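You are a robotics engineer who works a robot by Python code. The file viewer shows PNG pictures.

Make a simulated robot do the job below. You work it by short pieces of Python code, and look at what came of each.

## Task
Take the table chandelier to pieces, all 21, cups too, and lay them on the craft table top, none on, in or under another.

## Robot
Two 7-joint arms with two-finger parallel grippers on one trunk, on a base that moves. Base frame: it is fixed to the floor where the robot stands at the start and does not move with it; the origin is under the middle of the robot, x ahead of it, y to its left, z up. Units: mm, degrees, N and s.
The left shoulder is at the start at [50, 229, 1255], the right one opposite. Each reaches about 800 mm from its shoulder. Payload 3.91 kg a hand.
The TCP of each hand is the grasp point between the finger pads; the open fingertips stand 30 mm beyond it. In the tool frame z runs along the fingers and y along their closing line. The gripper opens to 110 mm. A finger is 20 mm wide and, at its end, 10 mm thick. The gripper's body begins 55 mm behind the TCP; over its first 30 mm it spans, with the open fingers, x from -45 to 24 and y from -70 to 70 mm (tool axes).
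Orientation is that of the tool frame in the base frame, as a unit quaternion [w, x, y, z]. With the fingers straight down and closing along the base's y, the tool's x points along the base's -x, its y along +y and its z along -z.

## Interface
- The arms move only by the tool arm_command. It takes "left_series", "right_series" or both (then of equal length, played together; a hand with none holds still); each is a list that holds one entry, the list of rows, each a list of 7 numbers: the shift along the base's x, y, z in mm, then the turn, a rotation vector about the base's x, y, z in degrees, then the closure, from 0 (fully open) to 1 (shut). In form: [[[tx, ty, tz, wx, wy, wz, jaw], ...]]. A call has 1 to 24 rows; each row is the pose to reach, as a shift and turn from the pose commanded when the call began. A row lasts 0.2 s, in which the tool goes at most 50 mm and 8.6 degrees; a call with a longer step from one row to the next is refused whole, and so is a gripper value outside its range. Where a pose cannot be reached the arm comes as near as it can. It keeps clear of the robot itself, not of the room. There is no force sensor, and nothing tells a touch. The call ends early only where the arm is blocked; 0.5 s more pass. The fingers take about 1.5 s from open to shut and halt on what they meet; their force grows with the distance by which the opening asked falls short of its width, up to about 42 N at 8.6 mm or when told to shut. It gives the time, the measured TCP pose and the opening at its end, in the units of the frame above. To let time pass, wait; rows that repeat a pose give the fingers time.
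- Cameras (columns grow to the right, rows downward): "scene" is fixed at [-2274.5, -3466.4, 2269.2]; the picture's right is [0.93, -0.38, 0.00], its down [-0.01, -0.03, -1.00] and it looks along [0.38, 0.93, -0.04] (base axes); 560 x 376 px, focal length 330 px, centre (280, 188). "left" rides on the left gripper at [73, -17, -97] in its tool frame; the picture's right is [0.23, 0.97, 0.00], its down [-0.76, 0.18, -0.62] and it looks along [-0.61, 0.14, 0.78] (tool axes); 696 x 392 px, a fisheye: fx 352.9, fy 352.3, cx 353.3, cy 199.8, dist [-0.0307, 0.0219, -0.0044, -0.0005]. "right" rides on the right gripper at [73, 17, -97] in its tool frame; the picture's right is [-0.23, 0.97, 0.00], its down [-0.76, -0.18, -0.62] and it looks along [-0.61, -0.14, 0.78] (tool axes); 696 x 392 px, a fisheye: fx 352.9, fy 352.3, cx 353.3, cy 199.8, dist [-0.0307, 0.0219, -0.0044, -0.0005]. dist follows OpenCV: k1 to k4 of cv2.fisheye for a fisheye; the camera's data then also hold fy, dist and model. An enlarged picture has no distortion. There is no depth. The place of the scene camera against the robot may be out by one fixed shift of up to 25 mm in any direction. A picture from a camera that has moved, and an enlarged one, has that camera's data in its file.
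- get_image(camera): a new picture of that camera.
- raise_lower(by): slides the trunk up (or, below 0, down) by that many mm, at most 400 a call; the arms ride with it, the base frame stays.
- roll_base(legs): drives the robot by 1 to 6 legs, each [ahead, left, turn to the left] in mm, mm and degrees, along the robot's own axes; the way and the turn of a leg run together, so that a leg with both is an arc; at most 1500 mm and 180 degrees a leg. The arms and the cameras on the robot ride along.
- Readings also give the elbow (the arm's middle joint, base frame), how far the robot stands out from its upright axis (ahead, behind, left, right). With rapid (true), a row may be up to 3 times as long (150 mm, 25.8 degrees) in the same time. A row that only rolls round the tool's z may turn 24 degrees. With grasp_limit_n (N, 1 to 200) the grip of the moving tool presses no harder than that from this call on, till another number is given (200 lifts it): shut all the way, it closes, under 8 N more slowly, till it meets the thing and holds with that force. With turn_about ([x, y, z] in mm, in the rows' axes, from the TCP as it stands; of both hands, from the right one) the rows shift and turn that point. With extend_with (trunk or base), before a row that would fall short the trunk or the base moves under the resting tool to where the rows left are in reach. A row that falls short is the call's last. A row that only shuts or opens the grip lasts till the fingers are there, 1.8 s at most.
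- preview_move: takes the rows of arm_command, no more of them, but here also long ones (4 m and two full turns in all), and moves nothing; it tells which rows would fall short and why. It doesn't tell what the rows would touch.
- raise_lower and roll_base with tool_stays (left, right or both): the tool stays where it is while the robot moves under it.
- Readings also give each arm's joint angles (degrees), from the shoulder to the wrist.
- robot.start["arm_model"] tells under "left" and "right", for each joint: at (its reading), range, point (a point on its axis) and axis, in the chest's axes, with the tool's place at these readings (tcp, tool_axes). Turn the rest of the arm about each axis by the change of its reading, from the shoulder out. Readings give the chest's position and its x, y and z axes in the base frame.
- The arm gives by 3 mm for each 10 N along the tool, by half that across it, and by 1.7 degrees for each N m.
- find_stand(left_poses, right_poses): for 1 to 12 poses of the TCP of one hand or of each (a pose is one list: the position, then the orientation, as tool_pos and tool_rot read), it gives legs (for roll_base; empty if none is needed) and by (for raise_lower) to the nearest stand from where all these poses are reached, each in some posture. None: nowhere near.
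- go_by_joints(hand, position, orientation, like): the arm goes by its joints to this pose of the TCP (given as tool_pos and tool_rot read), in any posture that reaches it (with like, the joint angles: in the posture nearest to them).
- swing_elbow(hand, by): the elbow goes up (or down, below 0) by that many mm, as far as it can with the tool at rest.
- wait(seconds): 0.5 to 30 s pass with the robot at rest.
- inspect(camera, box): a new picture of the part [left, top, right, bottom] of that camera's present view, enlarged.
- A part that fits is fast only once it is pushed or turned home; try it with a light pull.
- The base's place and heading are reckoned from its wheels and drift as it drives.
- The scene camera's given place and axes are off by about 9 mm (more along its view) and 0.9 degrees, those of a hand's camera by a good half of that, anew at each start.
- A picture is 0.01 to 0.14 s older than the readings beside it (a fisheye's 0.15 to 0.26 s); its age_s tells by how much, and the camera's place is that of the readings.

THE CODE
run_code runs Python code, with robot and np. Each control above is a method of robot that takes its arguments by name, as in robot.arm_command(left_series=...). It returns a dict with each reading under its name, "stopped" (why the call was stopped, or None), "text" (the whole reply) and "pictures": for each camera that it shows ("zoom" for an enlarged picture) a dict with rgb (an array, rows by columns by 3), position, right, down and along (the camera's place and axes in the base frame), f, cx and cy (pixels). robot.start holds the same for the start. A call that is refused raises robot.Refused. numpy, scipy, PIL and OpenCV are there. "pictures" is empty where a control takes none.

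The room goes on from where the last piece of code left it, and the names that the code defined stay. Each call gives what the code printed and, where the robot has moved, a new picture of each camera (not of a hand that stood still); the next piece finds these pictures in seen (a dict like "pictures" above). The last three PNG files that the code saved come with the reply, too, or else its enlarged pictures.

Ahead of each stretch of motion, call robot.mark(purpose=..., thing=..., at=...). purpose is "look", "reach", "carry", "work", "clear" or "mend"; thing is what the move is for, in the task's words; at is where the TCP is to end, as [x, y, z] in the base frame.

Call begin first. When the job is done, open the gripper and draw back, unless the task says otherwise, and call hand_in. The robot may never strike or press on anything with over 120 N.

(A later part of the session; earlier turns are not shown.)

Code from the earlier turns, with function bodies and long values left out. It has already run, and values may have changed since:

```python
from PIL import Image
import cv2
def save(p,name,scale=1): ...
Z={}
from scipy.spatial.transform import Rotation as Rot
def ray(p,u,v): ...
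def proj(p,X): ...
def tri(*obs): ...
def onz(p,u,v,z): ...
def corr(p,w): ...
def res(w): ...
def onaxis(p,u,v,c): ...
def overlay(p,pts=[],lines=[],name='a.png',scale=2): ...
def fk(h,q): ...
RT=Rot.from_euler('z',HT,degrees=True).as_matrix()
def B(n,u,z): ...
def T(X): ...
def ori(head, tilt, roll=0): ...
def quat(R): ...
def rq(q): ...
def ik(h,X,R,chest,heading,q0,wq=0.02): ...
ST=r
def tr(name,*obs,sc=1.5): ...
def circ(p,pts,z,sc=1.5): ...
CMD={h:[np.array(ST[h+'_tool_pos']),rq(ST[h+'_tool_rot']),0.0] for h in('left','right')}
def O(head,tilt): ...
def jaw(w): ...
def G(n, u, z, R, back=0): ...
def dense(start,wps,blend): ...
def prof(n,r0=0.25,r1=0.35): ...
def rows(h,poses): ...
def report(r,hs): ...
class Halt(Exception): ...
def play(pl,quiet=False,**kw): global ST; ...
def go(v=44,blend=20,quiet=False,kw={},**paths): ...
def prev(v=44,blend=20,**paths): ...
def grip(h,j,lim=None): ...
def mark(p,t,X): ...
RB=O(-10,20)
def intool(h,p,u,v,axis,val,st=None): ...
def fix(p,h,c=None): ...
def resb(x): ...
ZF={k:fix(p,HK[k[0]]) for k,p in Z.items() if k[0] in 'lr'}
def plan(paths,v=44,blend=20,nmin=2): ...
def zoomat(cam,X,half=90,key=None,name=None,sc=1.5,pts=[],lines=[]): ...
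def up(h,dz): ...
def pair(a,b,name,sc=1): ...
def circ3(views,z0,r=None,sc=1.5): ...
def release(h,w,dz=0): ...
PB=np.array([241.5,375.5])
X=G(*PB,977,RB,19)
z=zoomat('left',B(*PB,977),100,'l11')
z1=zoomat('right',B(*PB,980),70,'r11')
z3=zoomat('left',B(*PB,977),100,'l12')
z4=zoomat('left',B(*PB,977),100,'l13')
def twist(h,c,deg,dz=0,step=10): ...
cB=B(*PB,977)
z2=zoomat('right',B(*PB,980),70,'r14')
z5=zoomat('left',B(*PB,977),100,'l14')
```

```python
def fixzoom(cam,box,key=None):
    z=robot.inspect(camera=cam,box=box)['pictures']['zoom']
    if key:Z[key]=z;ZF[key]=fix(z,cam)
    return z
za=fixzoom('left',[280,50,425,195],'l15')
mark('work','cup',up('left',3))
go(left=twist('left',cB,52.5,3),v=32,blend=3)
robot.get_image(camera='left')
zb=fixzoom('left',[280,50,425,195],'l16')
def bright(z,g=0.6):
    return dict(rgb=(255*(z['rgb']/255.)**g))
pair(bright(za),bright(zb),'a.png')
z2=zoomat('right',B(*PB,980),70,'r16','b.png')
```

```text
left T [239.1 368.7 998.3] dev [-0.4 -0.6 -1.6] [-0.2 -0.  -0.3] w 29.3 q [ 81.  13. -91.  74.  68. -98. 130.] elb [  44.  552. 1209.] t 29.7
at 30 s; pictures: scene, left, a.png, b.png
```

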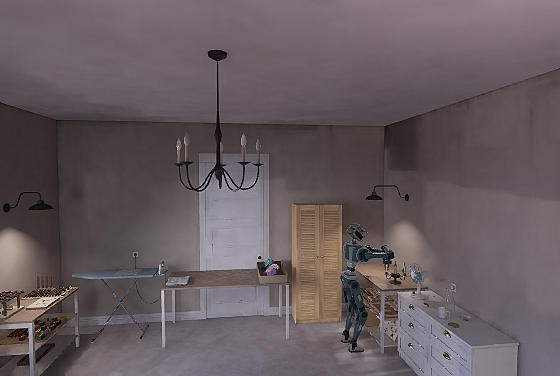

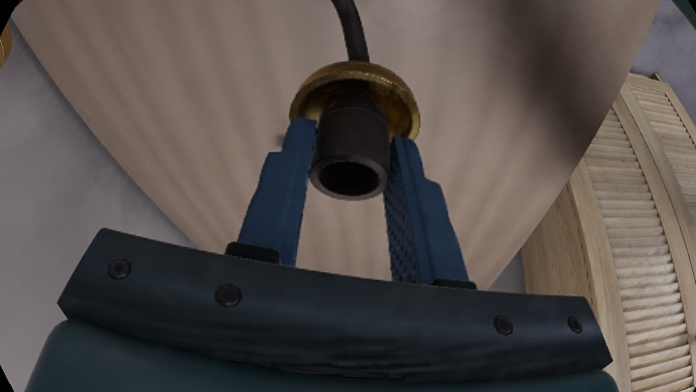

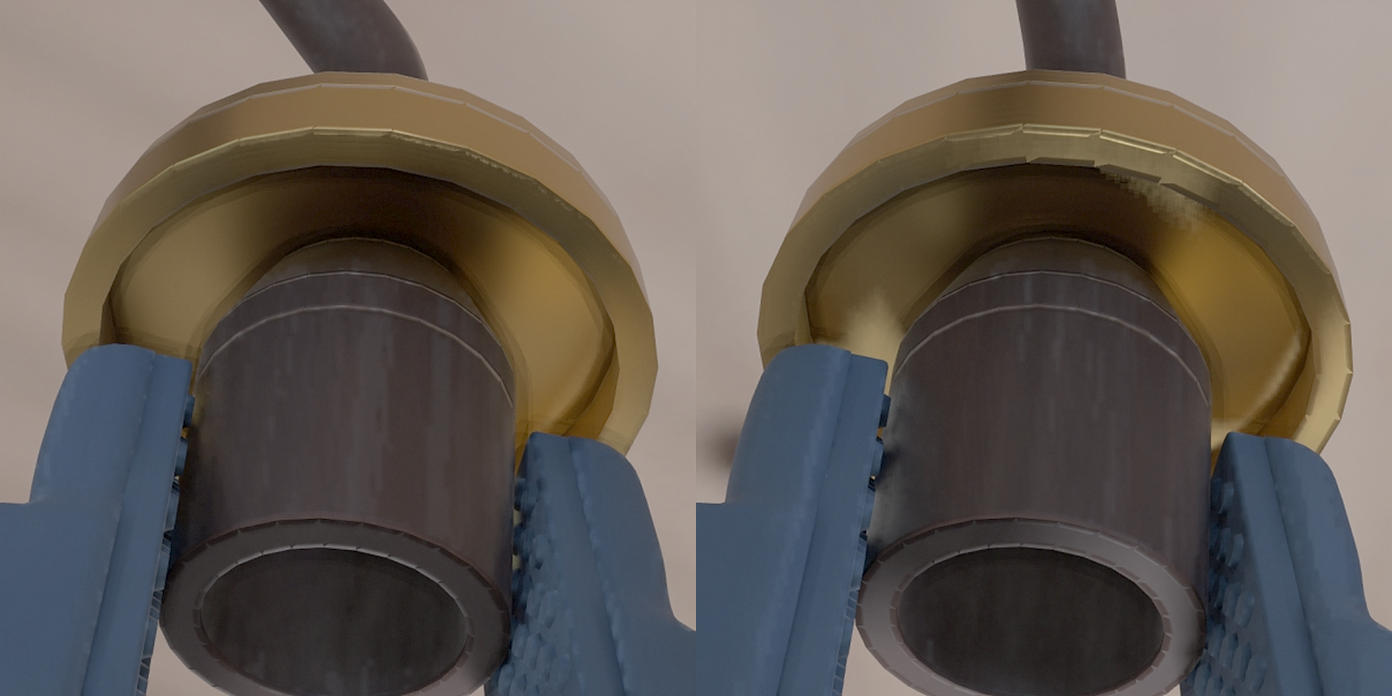

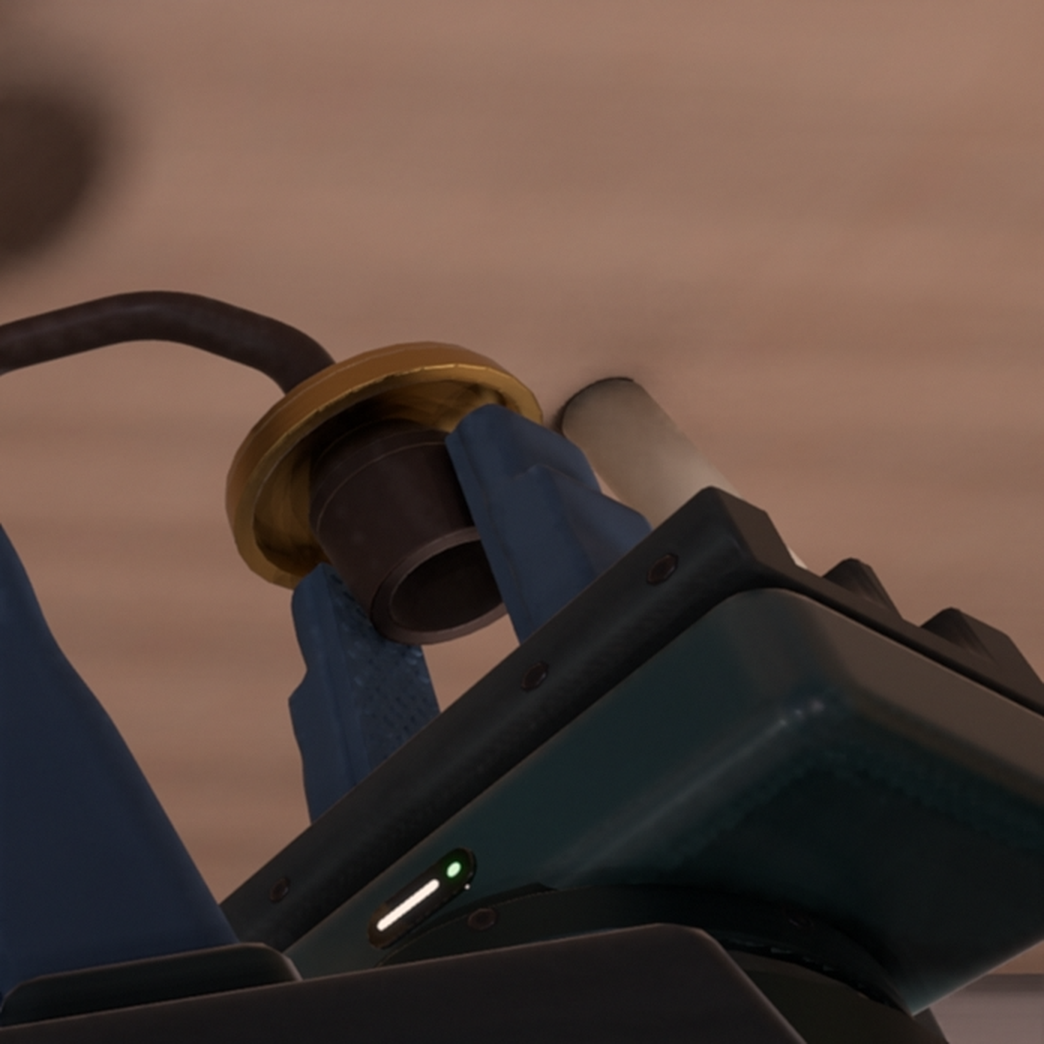

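```python
def qnow(h): return np.array(ST[h+'_joint angles'])
def chest(): return np.array(ST['chest position']),ST['robot x, y, heading'][2]
for hd in (-220,-100,0,72,100):
    q0=np.array([85,30,-95,90,80,-90,hd+60.])
    q,e,P=ik('left',B(241,375,993),O(hd,0),*chest(),q0);print(hd,q,round(e,1))
def rollposes(h,deg,j=None,step=23):
    p0,R0,j0=CMD[h];n=2
    pr=lambda n:prof(n,0.12,0.14)
    while np.diff(np.r_[0,pr(n)]).max()*abs(deg)>step:n+=1
    ax=R0.apply([0,0,-1.])
    return [[p0,Rot.from_rotvec(ax*np.radians(deg*s))*R0,j0 if j is None else j] for s in pr(n)]
prev(left=[(B(241.2,375.4,993),O(40,0)),(None,O(-90,0)),(None,O(-220,0))])
```

```text
-220 [  86.9   20.4  -98.2   73.2   89.8  -80.3 -170. ] 1.1
-100 [ 82.5  20.7 -90.7  72.9  84.2 -84.7 -50.7] 0.0
0 [ 82.5  20.7 -90.7  72.9  84.2 -84.7  49.4] 0.0
72 [ 82.5  20.7 -90.7  72.9  84.2 -84.7 121.4] 0.0
100 [ 82.5  20.7 -90.7  72.9  84.2 -84.7 149.3] 0.0
51 left hand would fall short: row 14, 15, 16, 17, 18, 19, 20, 21 (row 14: joint 6, 7 at its end (1 is at the shoulder); short by 1.0 mm and 116.0 degrees; another posture of the arm reaches the last pose; with extend_with the robot looks for a place from which the rows are in reach)
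at 30 s; pictures: scene
```

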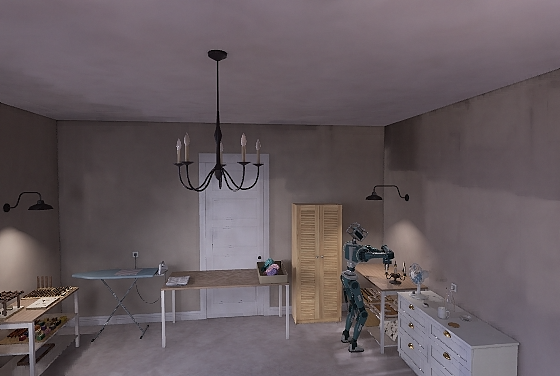

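```python
def rows(h,poses):
    p0,R0,_=CMD[h];out=[];last=np.zeros(3)
    for p,R,j in poses:
        w=np.degrees((R*R0.inv()).as_rotvec());a=np.linalg.norm(w)
        if a>1e-6:
            w=min([w,w*(a-360)/a,w*(a+360)/a],key=lambda x:np.linalg.norm(x-last))
        last=w;out.append([float(x) for x in np.r_[p-p0,w,j]])
    return out
keep=list(CMD['left'])
X=B(241.2,375.4,993)
L=[[X,O(h,0),0.5] for h in (50,0,-50,-100,-150,-190,-205,-215,-220)]
print(robot.preview_move(left_series=[rows('left',L)])['text'])
L=[[X,O(h,0),0.5] for h in (70,90,100,110,115,120)]
print(robot.preview_move(left_series=[rows('left',L)])['text'])
```

```text
every row is in reach
every row is in reach
at 30 s; pictures: scene
```

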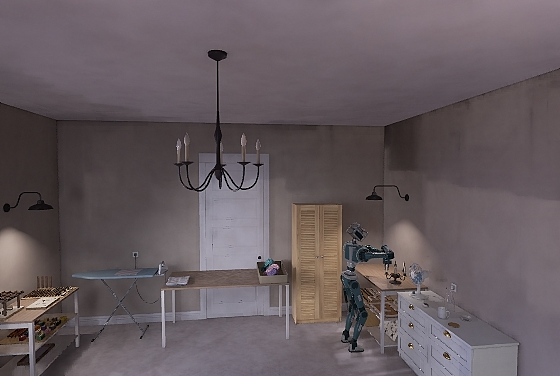

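```python
mark('work','cup',X)
release('left',48,-3)
go(left=[(X,O(45,0))],quiet=True)
play({'left':rollposes('left',-250)})
grip('left',1.0,18)
za=fixzoom('left',[280,50,425,195],'l17')
play({'left':rollposes('left',310)})
zb=fixzoom('left',[280,50,425,195],'l18')
pair(bright(za),bright(zb),'a.png')
z2=zoomat('right',B(*PB,980),70,'r18','b.png')
```

```text
left T [241.8 375.4 994.1] dev [0.6 0.  1.1] [-0.1 -0.1 -0.2] w 47.6 q [  83.   21.  -92.   73.   85.  -84. -156.] elb [  32.  592. 1218.] t 35.1
left T [241.7 375.2 994.1] dev [ 0.5 -0.2  1.1] [-0.2  0.  -0.3] w 29.8 q [  83.   21.  -92.   73.   85.  -84. -156.] elb [  32.  592. 1218.] t 36.4
left T [241.8 374.5 993.2] dev [ 0.6 -0.9  0.2] [-0.2  0.1 -0. ] w 29.4 q [ 76.  20. -80.  73.  76. -90. 153.] elb [  27.  590. 1186.] t 40.0
at 40 s; pictures: scene, left, a.png, b.png
```

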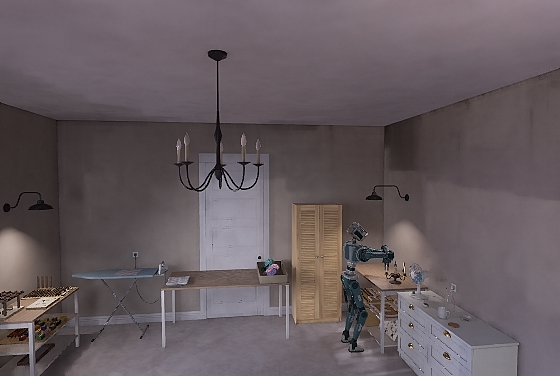

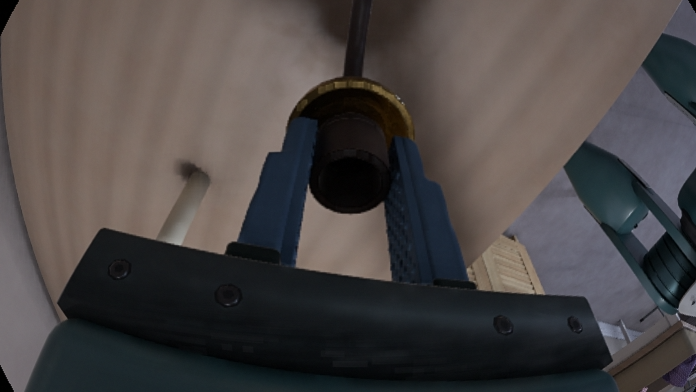

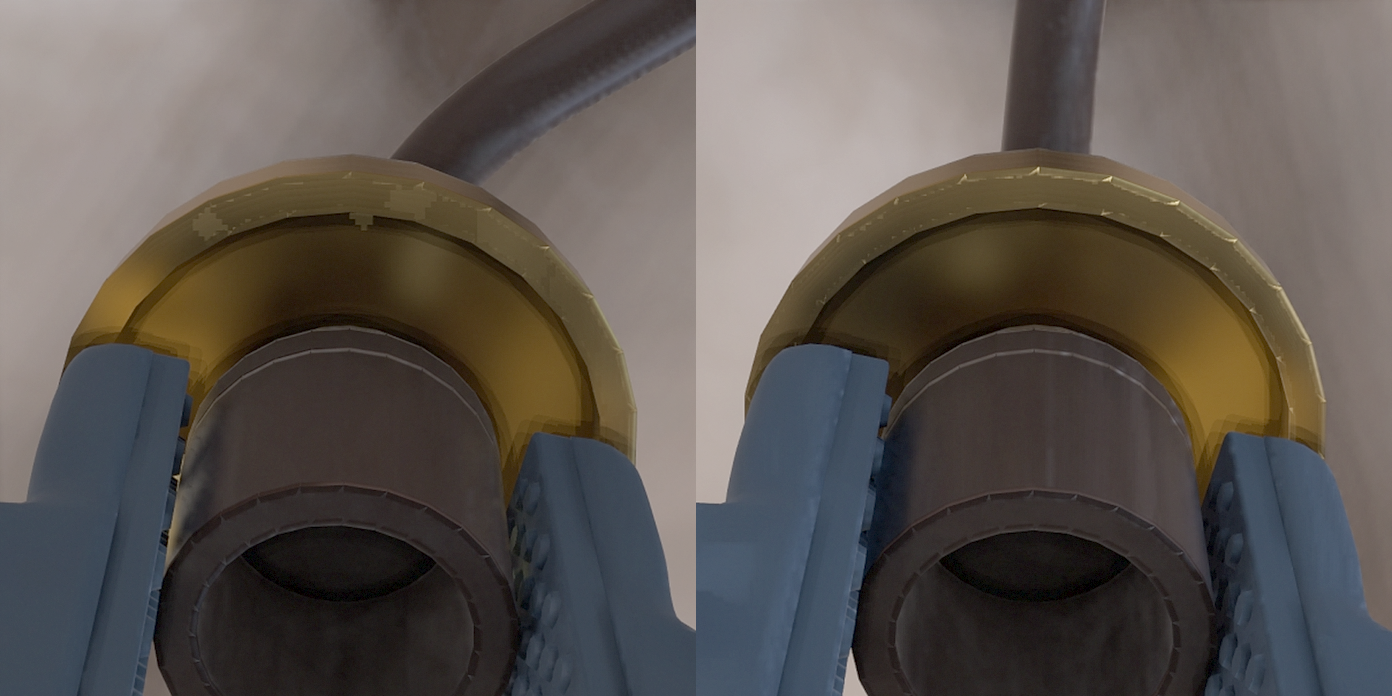

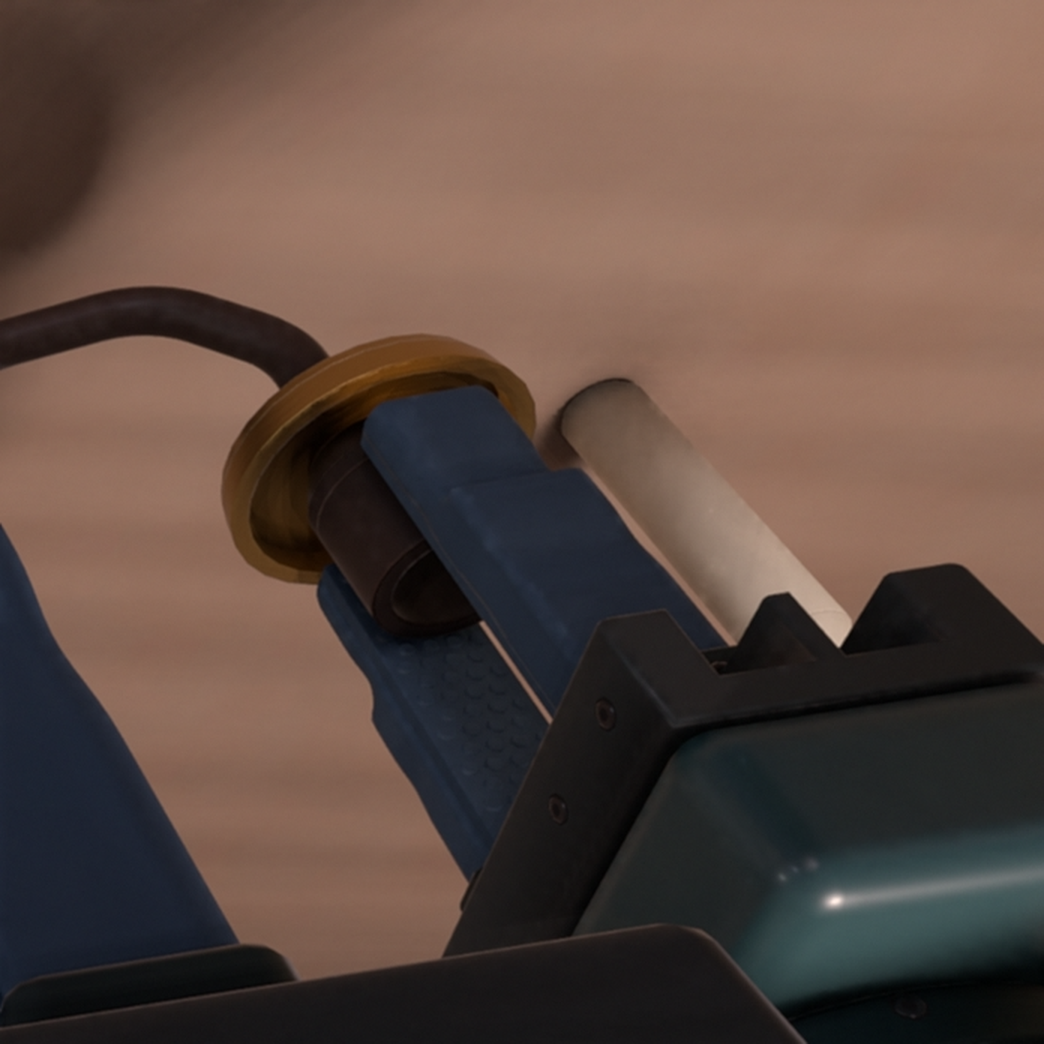

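```python
mark('work','cup',up('left',5))
robot.get_image(camera='right');w0=fixzoom('right',[300,20,620,300])
go(left=[(up('left',5),)],v=3)
robot.get_image(camera='left');zc=fixzoom('left',[280,50,425,195],'l19')
robot.get_image(camera='right');w1=fixzoom('right',[300,20,620,300])
pair(bright(zb),bright(zc),'a.png');pair(w0,w1,'b.png')
```

```text
left T [242.1 373.5 996.2] dev [ 0.9 -1.9 -1.8] [-0.   0.2 -0. ] w 29.6 q [ 76.  20. -80.  73.  76. -91. 153.] elb [  29.  586. 1187.] t 40.8
at 41 s; pictures: scene, a.png, b.png
```

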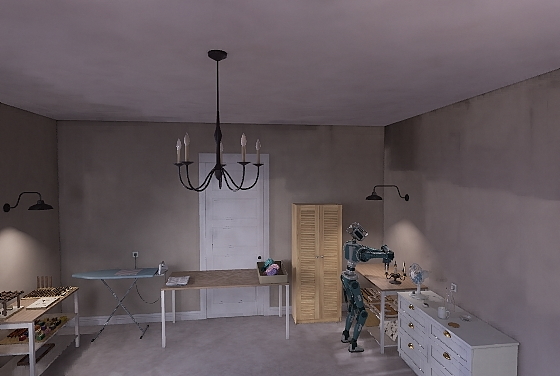

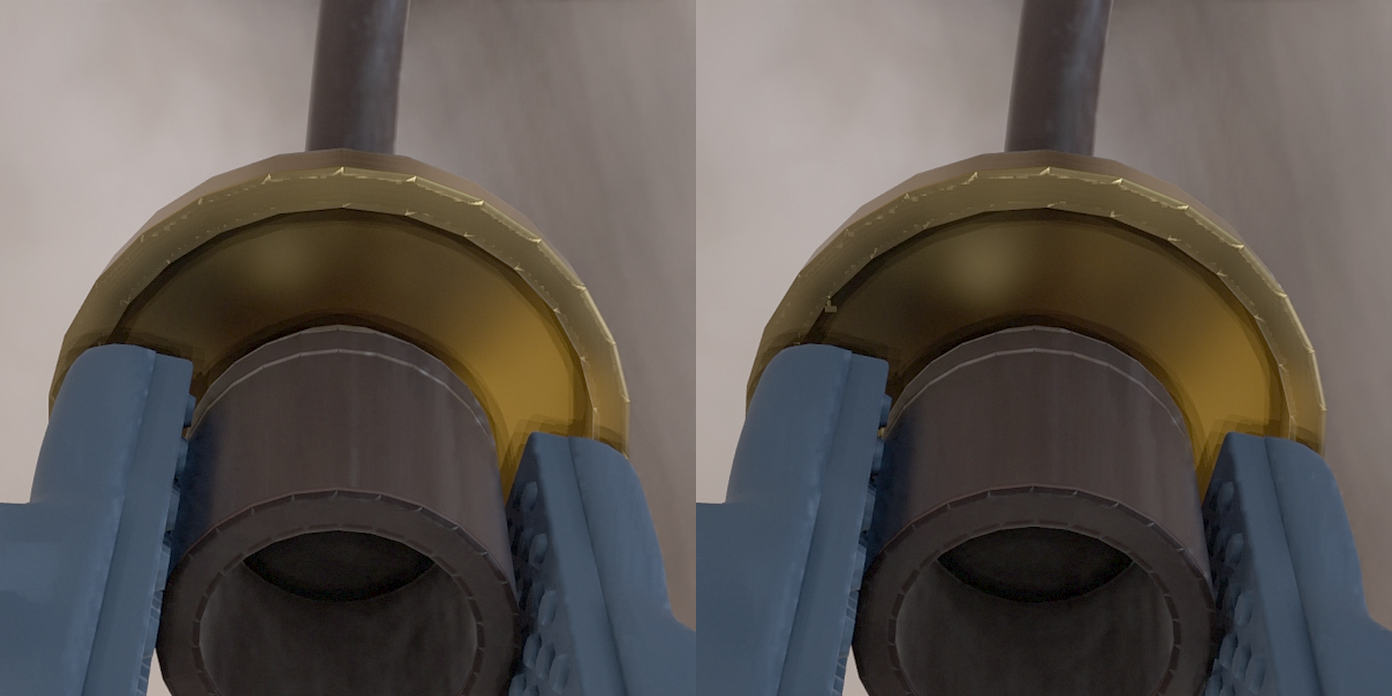

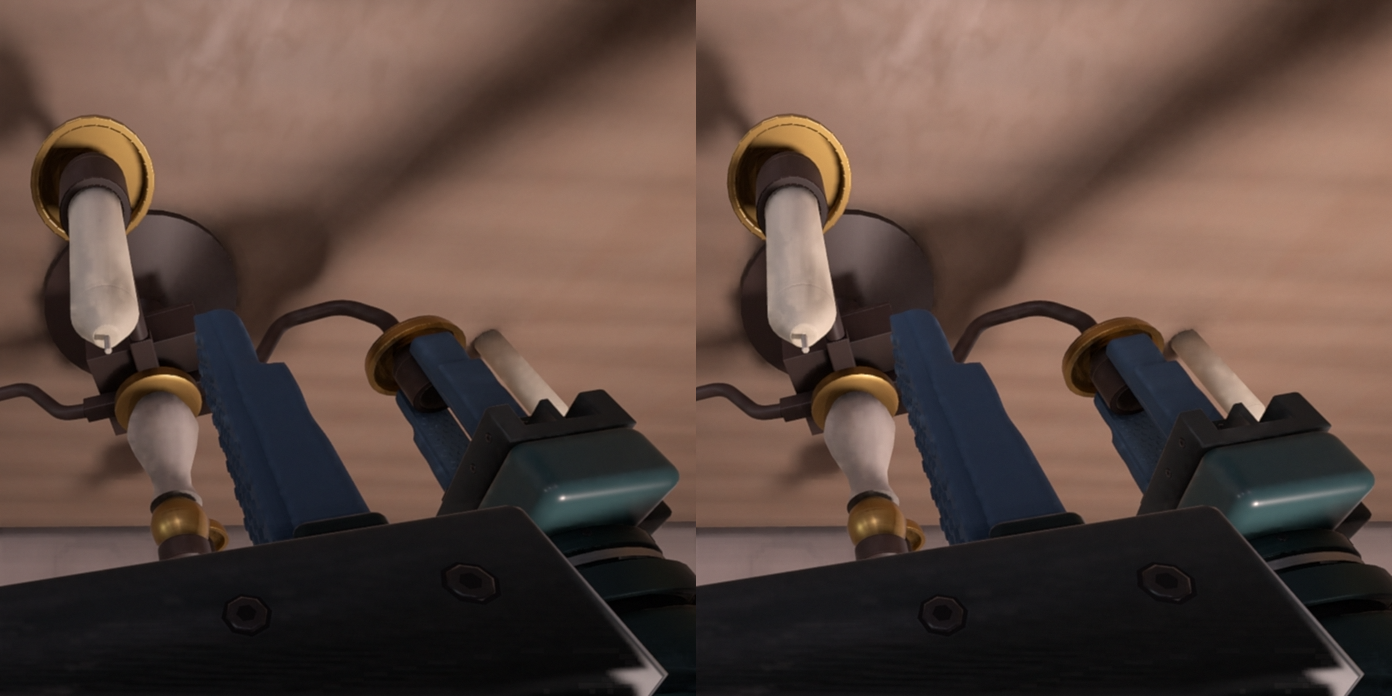

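```python
mark('work','cup',up('left',4))
go(left=[(up('left',4),)],v=2,kw=dict(grasp_limit_n=30))
robot.get_image(camera='left');zd=fixzoom('left',[280,50,425,195],'l20')
robot.get_image(camera='right');w2=fixzoom('right',[300,20,620,300])
pair(bright(zc),bright(zd),'a.png');pair(w0,w2,'b.png')
```

```text
left T [240.1 372.6 999.4] dev [-1.1 -2.8 -2.6] [-0.1  0.2 -0. ] w 29.2 q [ 76.  20. -80.  73.  76. -91. 153.] elb [  26.  585. 1191.] t 41.5
at 42 s; pictures: scene, a.png, b.png
```

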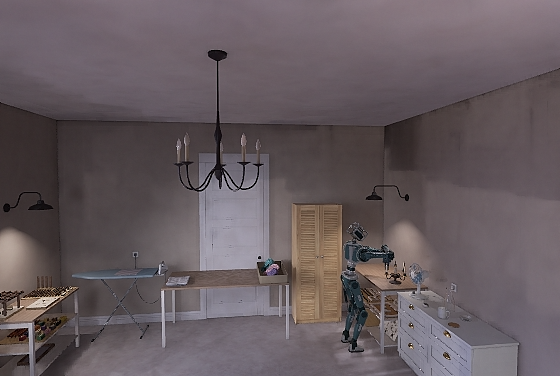

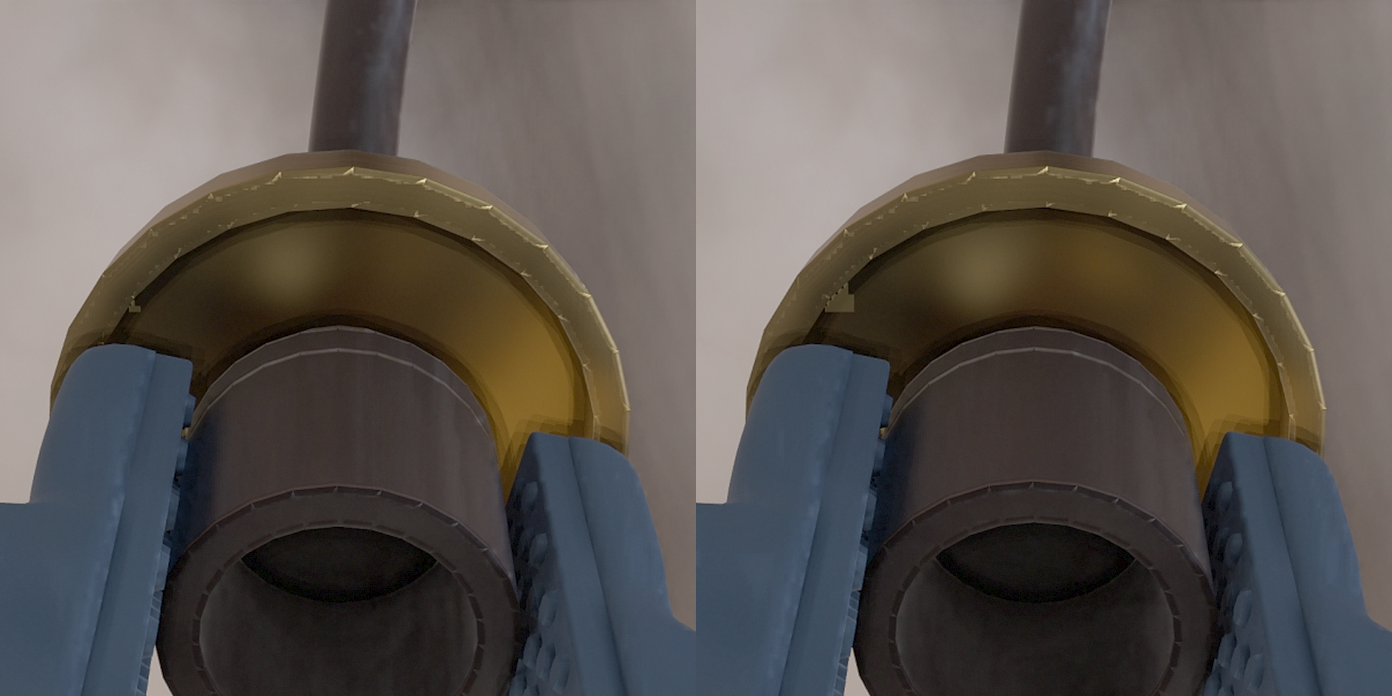

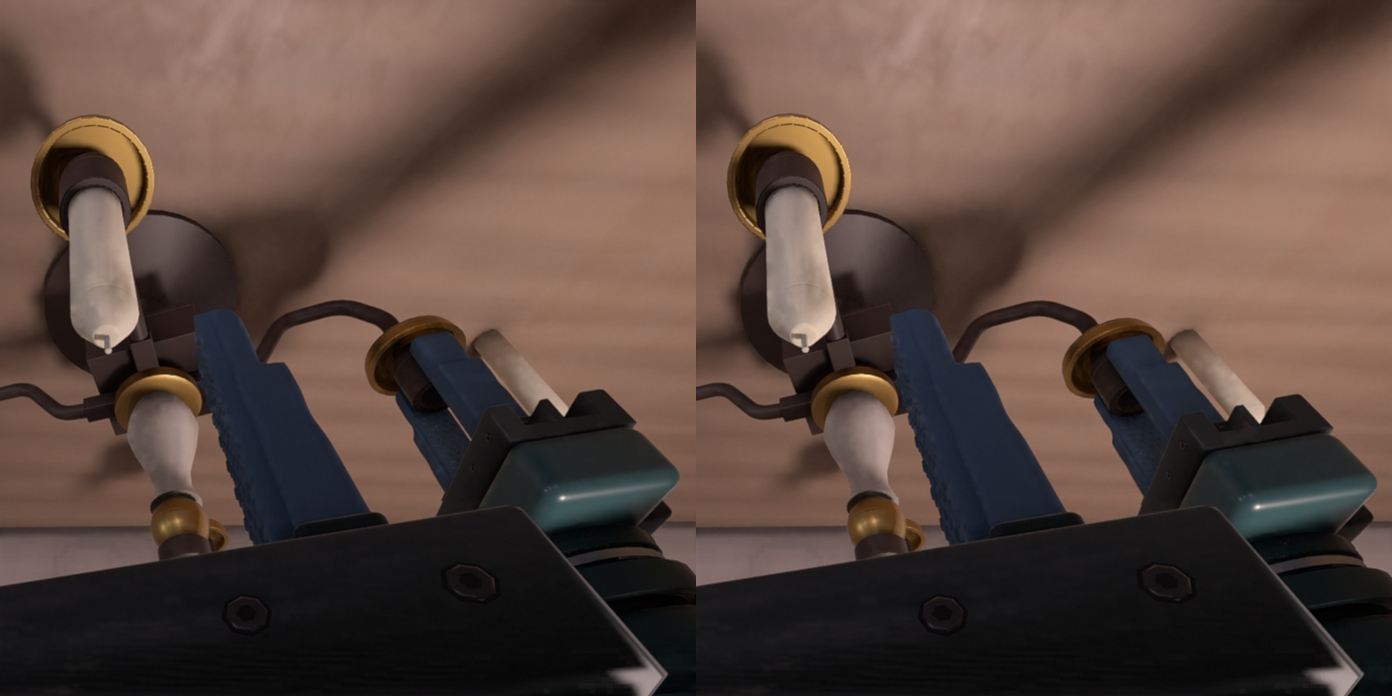

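```python
def settle(hs=('left',),s=0.5):
    global ST
    ST=robot.wait(seconds=s);report(ST,hs)
settle(('left','right'))
robot.get_image(camera='left');ze=fixzoom('left',[280,50,425,195],'l21')
robot.get_image(camera='right');w3=fixzoom('right',[300,20,620,300])
pair(bright(zc),bright(ze),'a.png')
g=lambda z:cv2.cvtColor(z['rgb'].astype(np.uint8),cv2.COLOR_RGB2GRAY)
Image.fromarray(np.dstack([g(w0),g(w3),g(w3)])).resize((1200,1200),Image.LANCZOS).save('b.png')
print(w0['position']-w3['position'])
```

```text
left T [240.1 372.5 999.7] dev [-1.1 -2.9 -2.3] [-0.1  0.2 -0. ] w 29.0 q [ 76.  20. -80.  73.  76. -91. 153.] elb [  26.  585. 1188.] t 42.0
right T [ 129.1  163.6 1128.1] dev [-0.  -2.1 -0.5] [-0.   0.2  0.2] w 63.6 q [  96.   38.  -86.  115.  -91.   91. -115.] elb [  30. -136. 1285.] t 42.0
[-0.8  1.2  0.4]
at 42 s; pictures: scene, a.png, b.png
```

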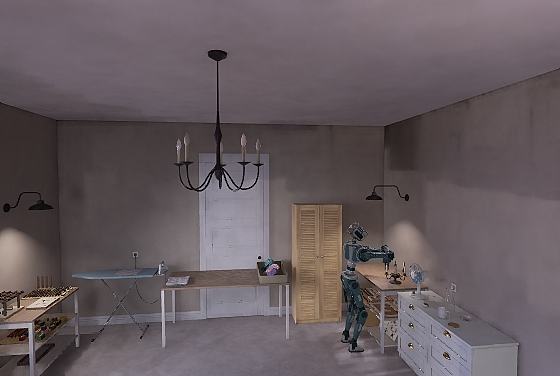

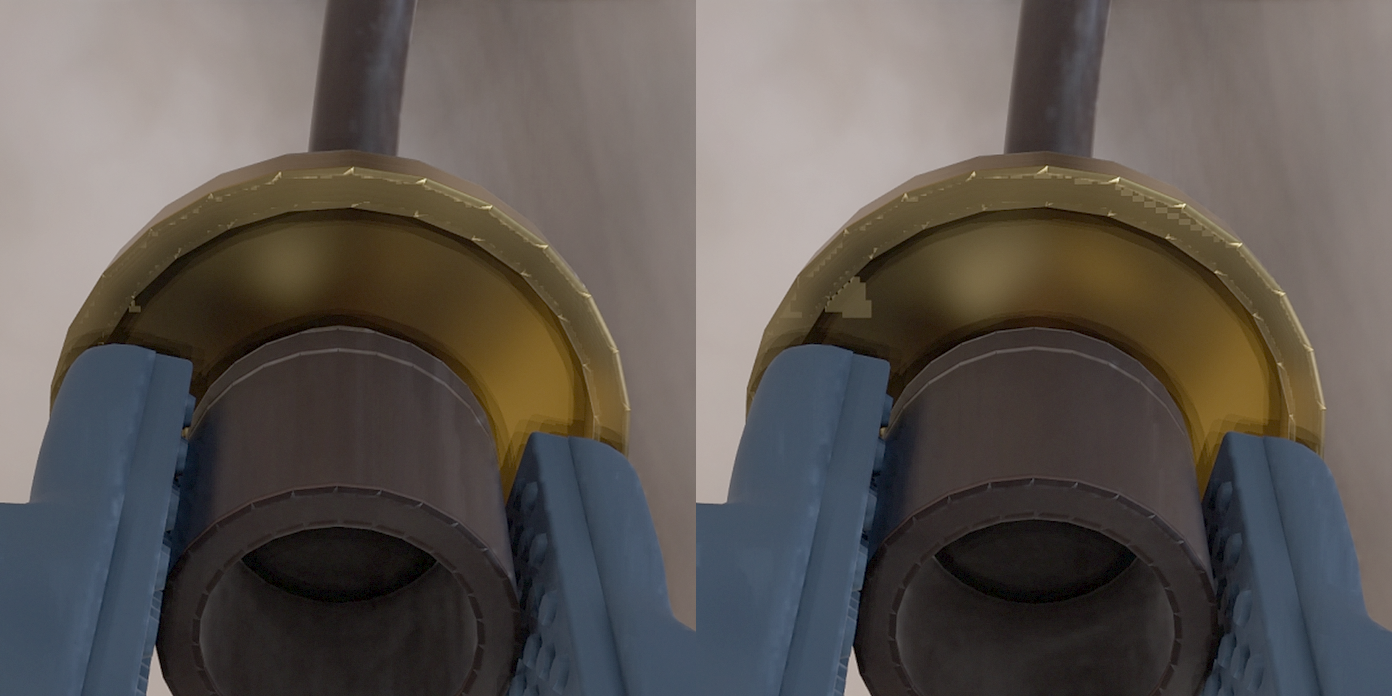

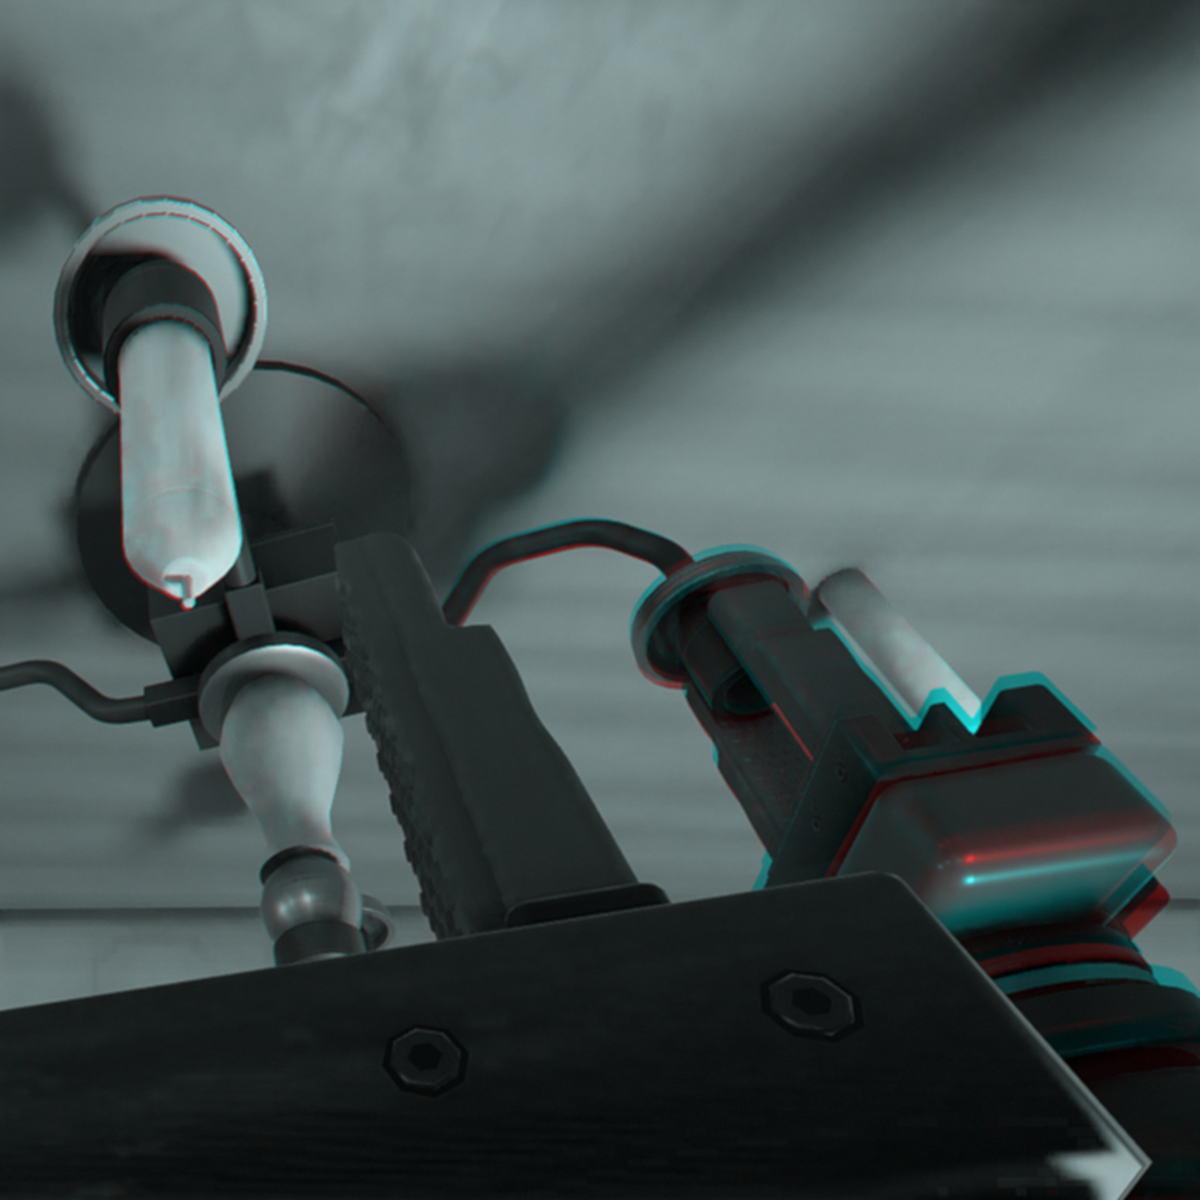

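```python
mark('work','cup',up('left',4))
go(left=[(up('left',4)+RT@[0.5,-1.5,0],)],v=2)
settle(('left','right'))
robot.get_image(camera='left');zf=fixzoom('left',[280,50,425,195],'l22')
robot.get_image(camera='right');w4=fixzoom('right',[300,20,620,300])
pair(bright(ze),bright(zf),'a.png')
Image.fromarray(np.dstack([g(w3),g(w4),g(w4)])).resize((1200,1200),Image.LANCZOS).save('b.png')
print(w4['position']-w3['position'])
```

```text
left T [ 241.2  371.8 1001.3] dev [-0.5 -2.1 -4.7] [-0.1  0.2 -0. ] w 29.1 q [ 76.  20. -80.  73.  76. -91. 154.] elb [  28.  584. 1190.] t 42.9
left T [ 241.1  371.8 1001.4] dev [-0.6 -2.1 -4.6] [-0.1  0.2 -0. ] w 29.0 q [ 76.  20. -80.  73.  76. -91. 154.] elb [  28.  584. 1190.] t 43.4
right T [ 129.4  163.7 1127.9] dev [ 0.3 -2.1 -0.7] [-0.   0.2  0.2] w 63.6 q [  96.   38.  -86.  115.  -91.   91. -115.] elb [  30. -136. 1285.] t 43.4
[ 0.3  0.  -0.1]
at 43 s; pictures: scene, a.png, b.png
```

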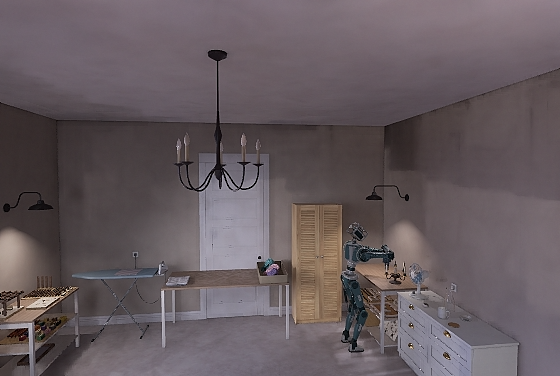

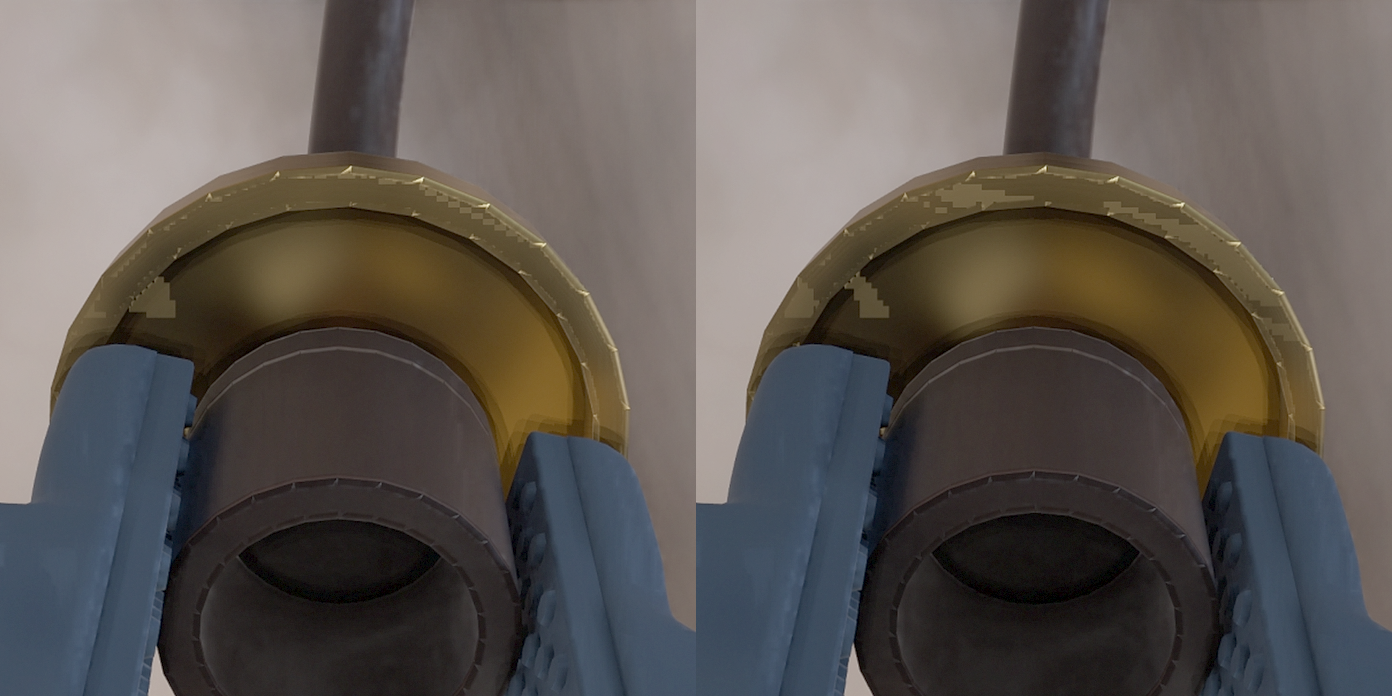

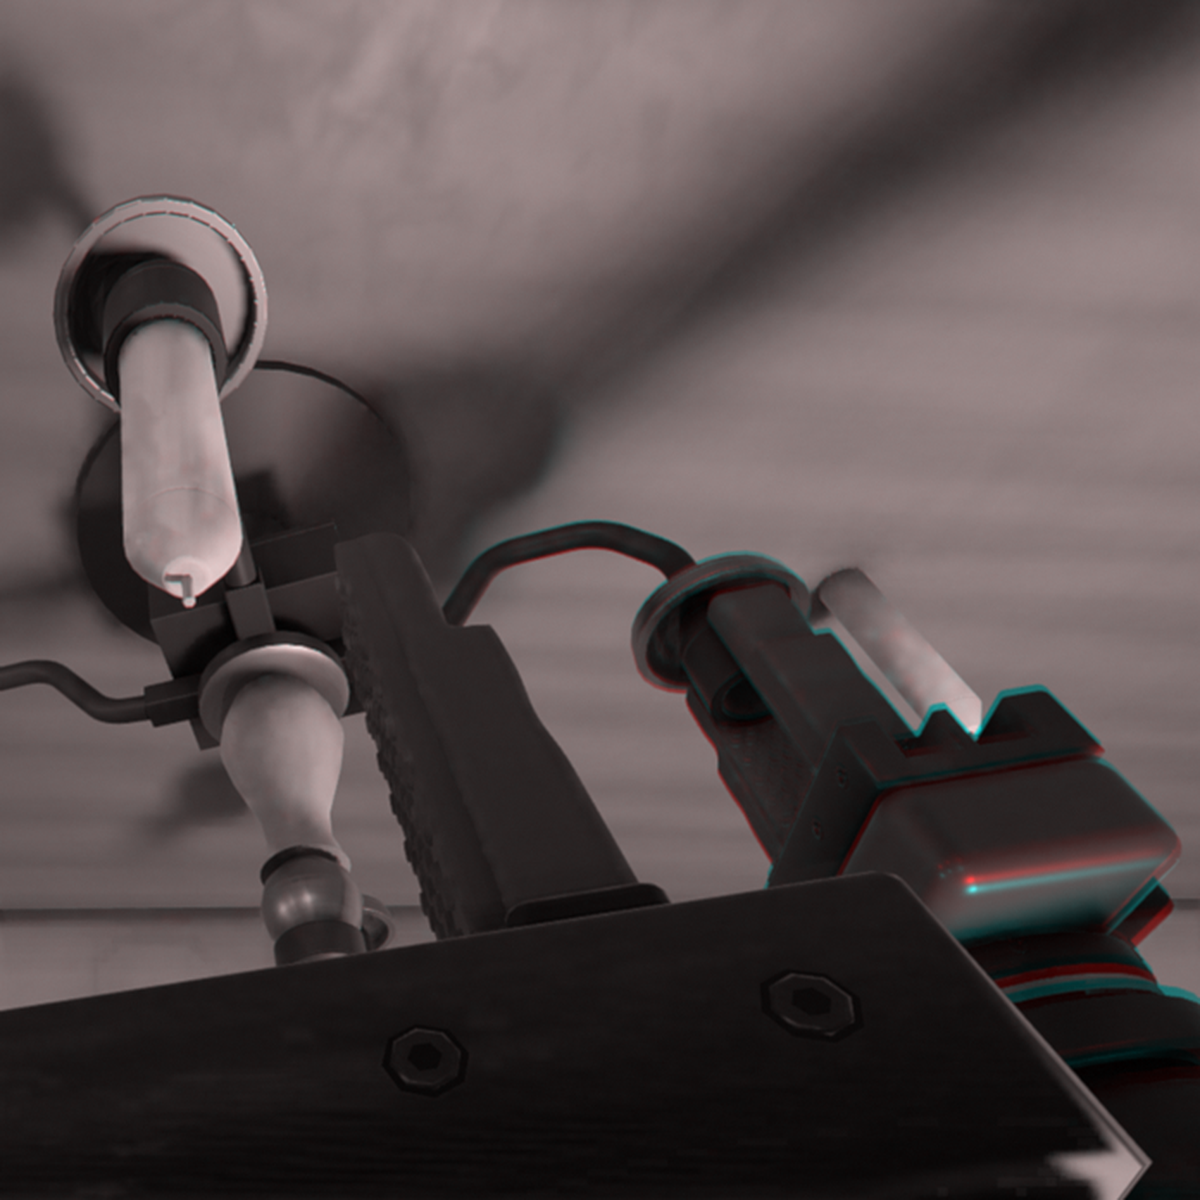

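```python
mark('work','cup',up('left',5))
go(left=[(up('left',5)+RT@[0.3,-1.0,0],)],v=2)
settle(('left',))
robot.get_image(camera='left');zg=fixzoom('left',[280,50,425,195],'l23')
robot.get_image(camera='right');w5=fixzoom('right',[300,20,620,300])
pair(bright(zf),bright(zg),'a.png')
Image.fromarray(np.dstack([g(w4),g(w5),g(w5)])).resize((1200,1200),Image.LANCZOS).save('b.png')
print(w4['position']-w5['position'])
```

```text
left T [ 242.2  370.6 1002.3] dev [ 0.2 -2.3 -8.7] [-0.   0.4 -0.2] w 29.0 q [ 76.  20. -80.  73.  77. -92. 153.] elb [  31.  583. 1191.] t 44.3
left T [ 242.3  370.5 1002.5] dev [ 0.3 -2.4 -8.5] [-0.   0.4 -0.2] w 29.0 q [ 77.  20. -80.  73.  77. -92. 153.] elb [  31.  583. 1191.] t 44.8
[-0.9  0.   0.5]
at 45 s; pictures: scene, a.png, b.png
```

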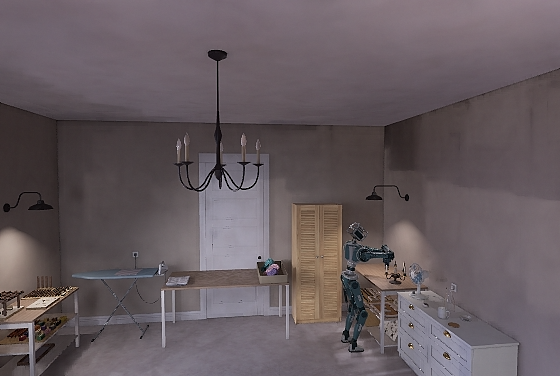

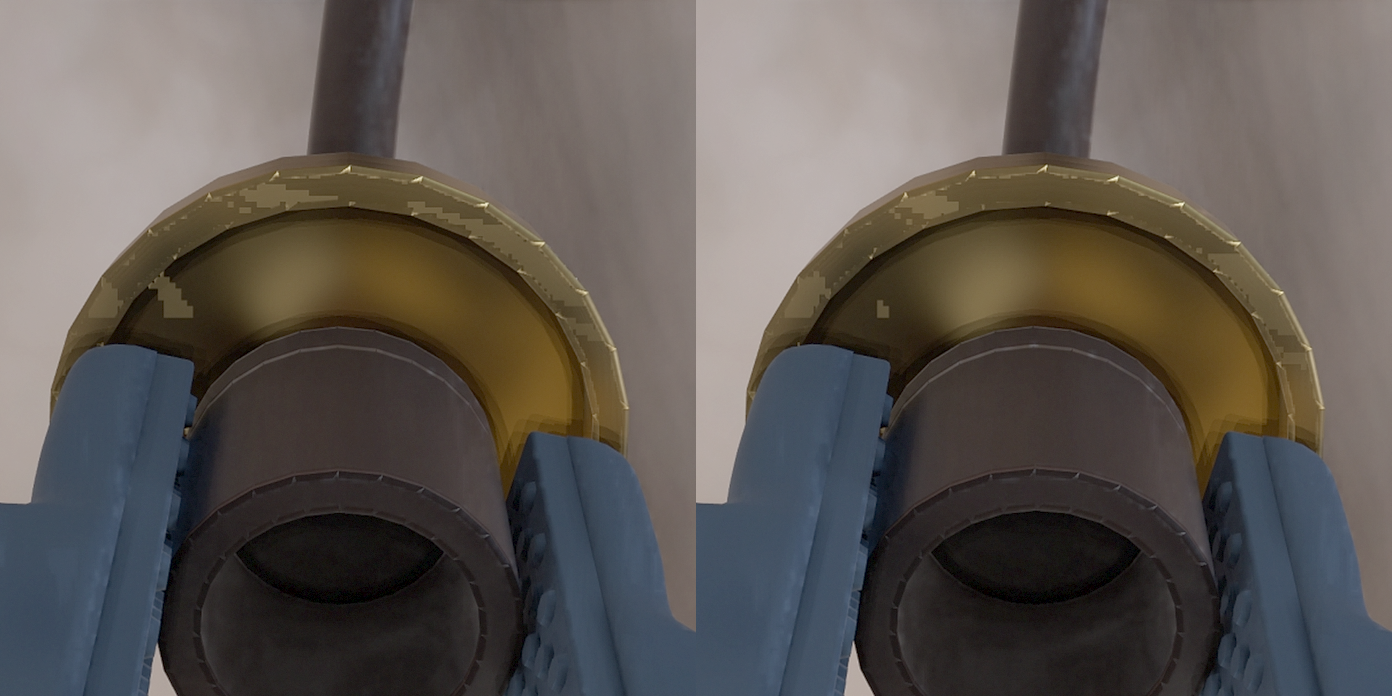

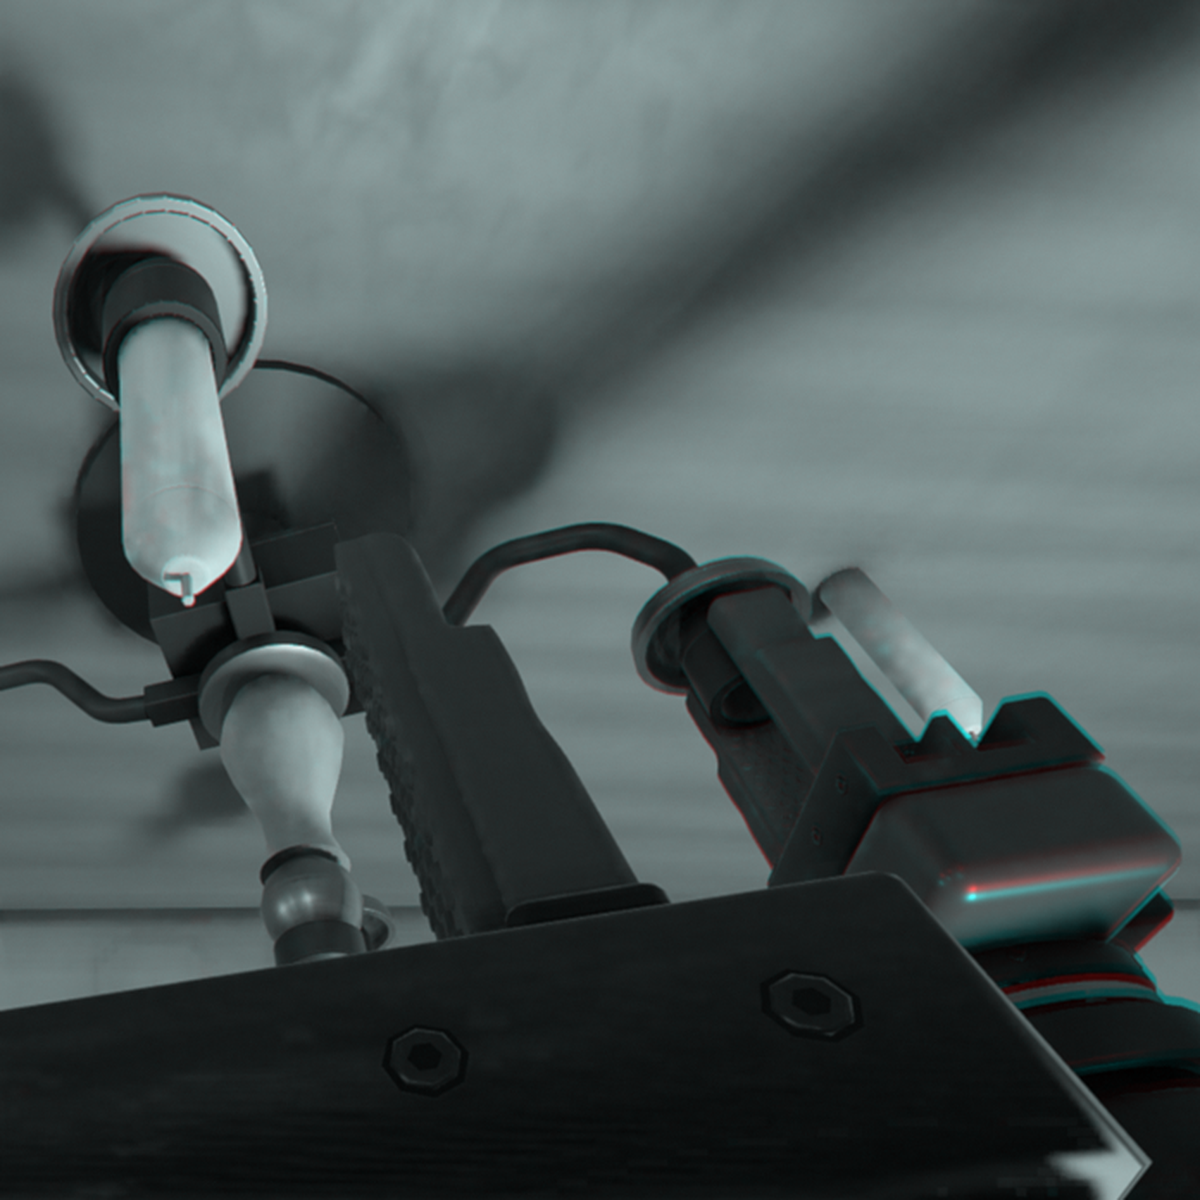

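```python
mark('work','cup',B(241.2,375.4,993.5))
go(left=[(B(241.2,375.4,993.5),)],v=5)
def enh(z,box,sc=2,gain=9):
    a=g(z).astype(np.float32)[box[1]:box[3],box[0]:box[2]]
    a=cv2.GaussianBlur(a,(0,0),1.2);m=cv2.GaussianBlur(a,(0,0),14)
    return cv2.resize(np.clip(128+(a-m)/(m+4)*gain*60,0,255).astype(np.uint8),None,fx=sc,fy=sc,interpolation=cv2.INTER_CUBIC)
bx=(170,240,530,696)
Image.fromarray(np.hstack([enh(Z['l15'],bx),enh(Z['l16'],bx)])).save('a.png')
Image.fromarray(np.hstack([enh(Z['l17'],bx),enh(Z['l18'],bx)])).save('b.png')
```

```text
left T [241.4 372.9 993.2] dev [ 0.2 -2.5 -0.3] [-0.5  0.  -0.2] w 29.0 q [ 75.  21. -80.  73.  76. -90. 153.] elb [  23.  587. 1184.] t 46.3
at 46 s; pictures: scene, left, a.png, b.png
```

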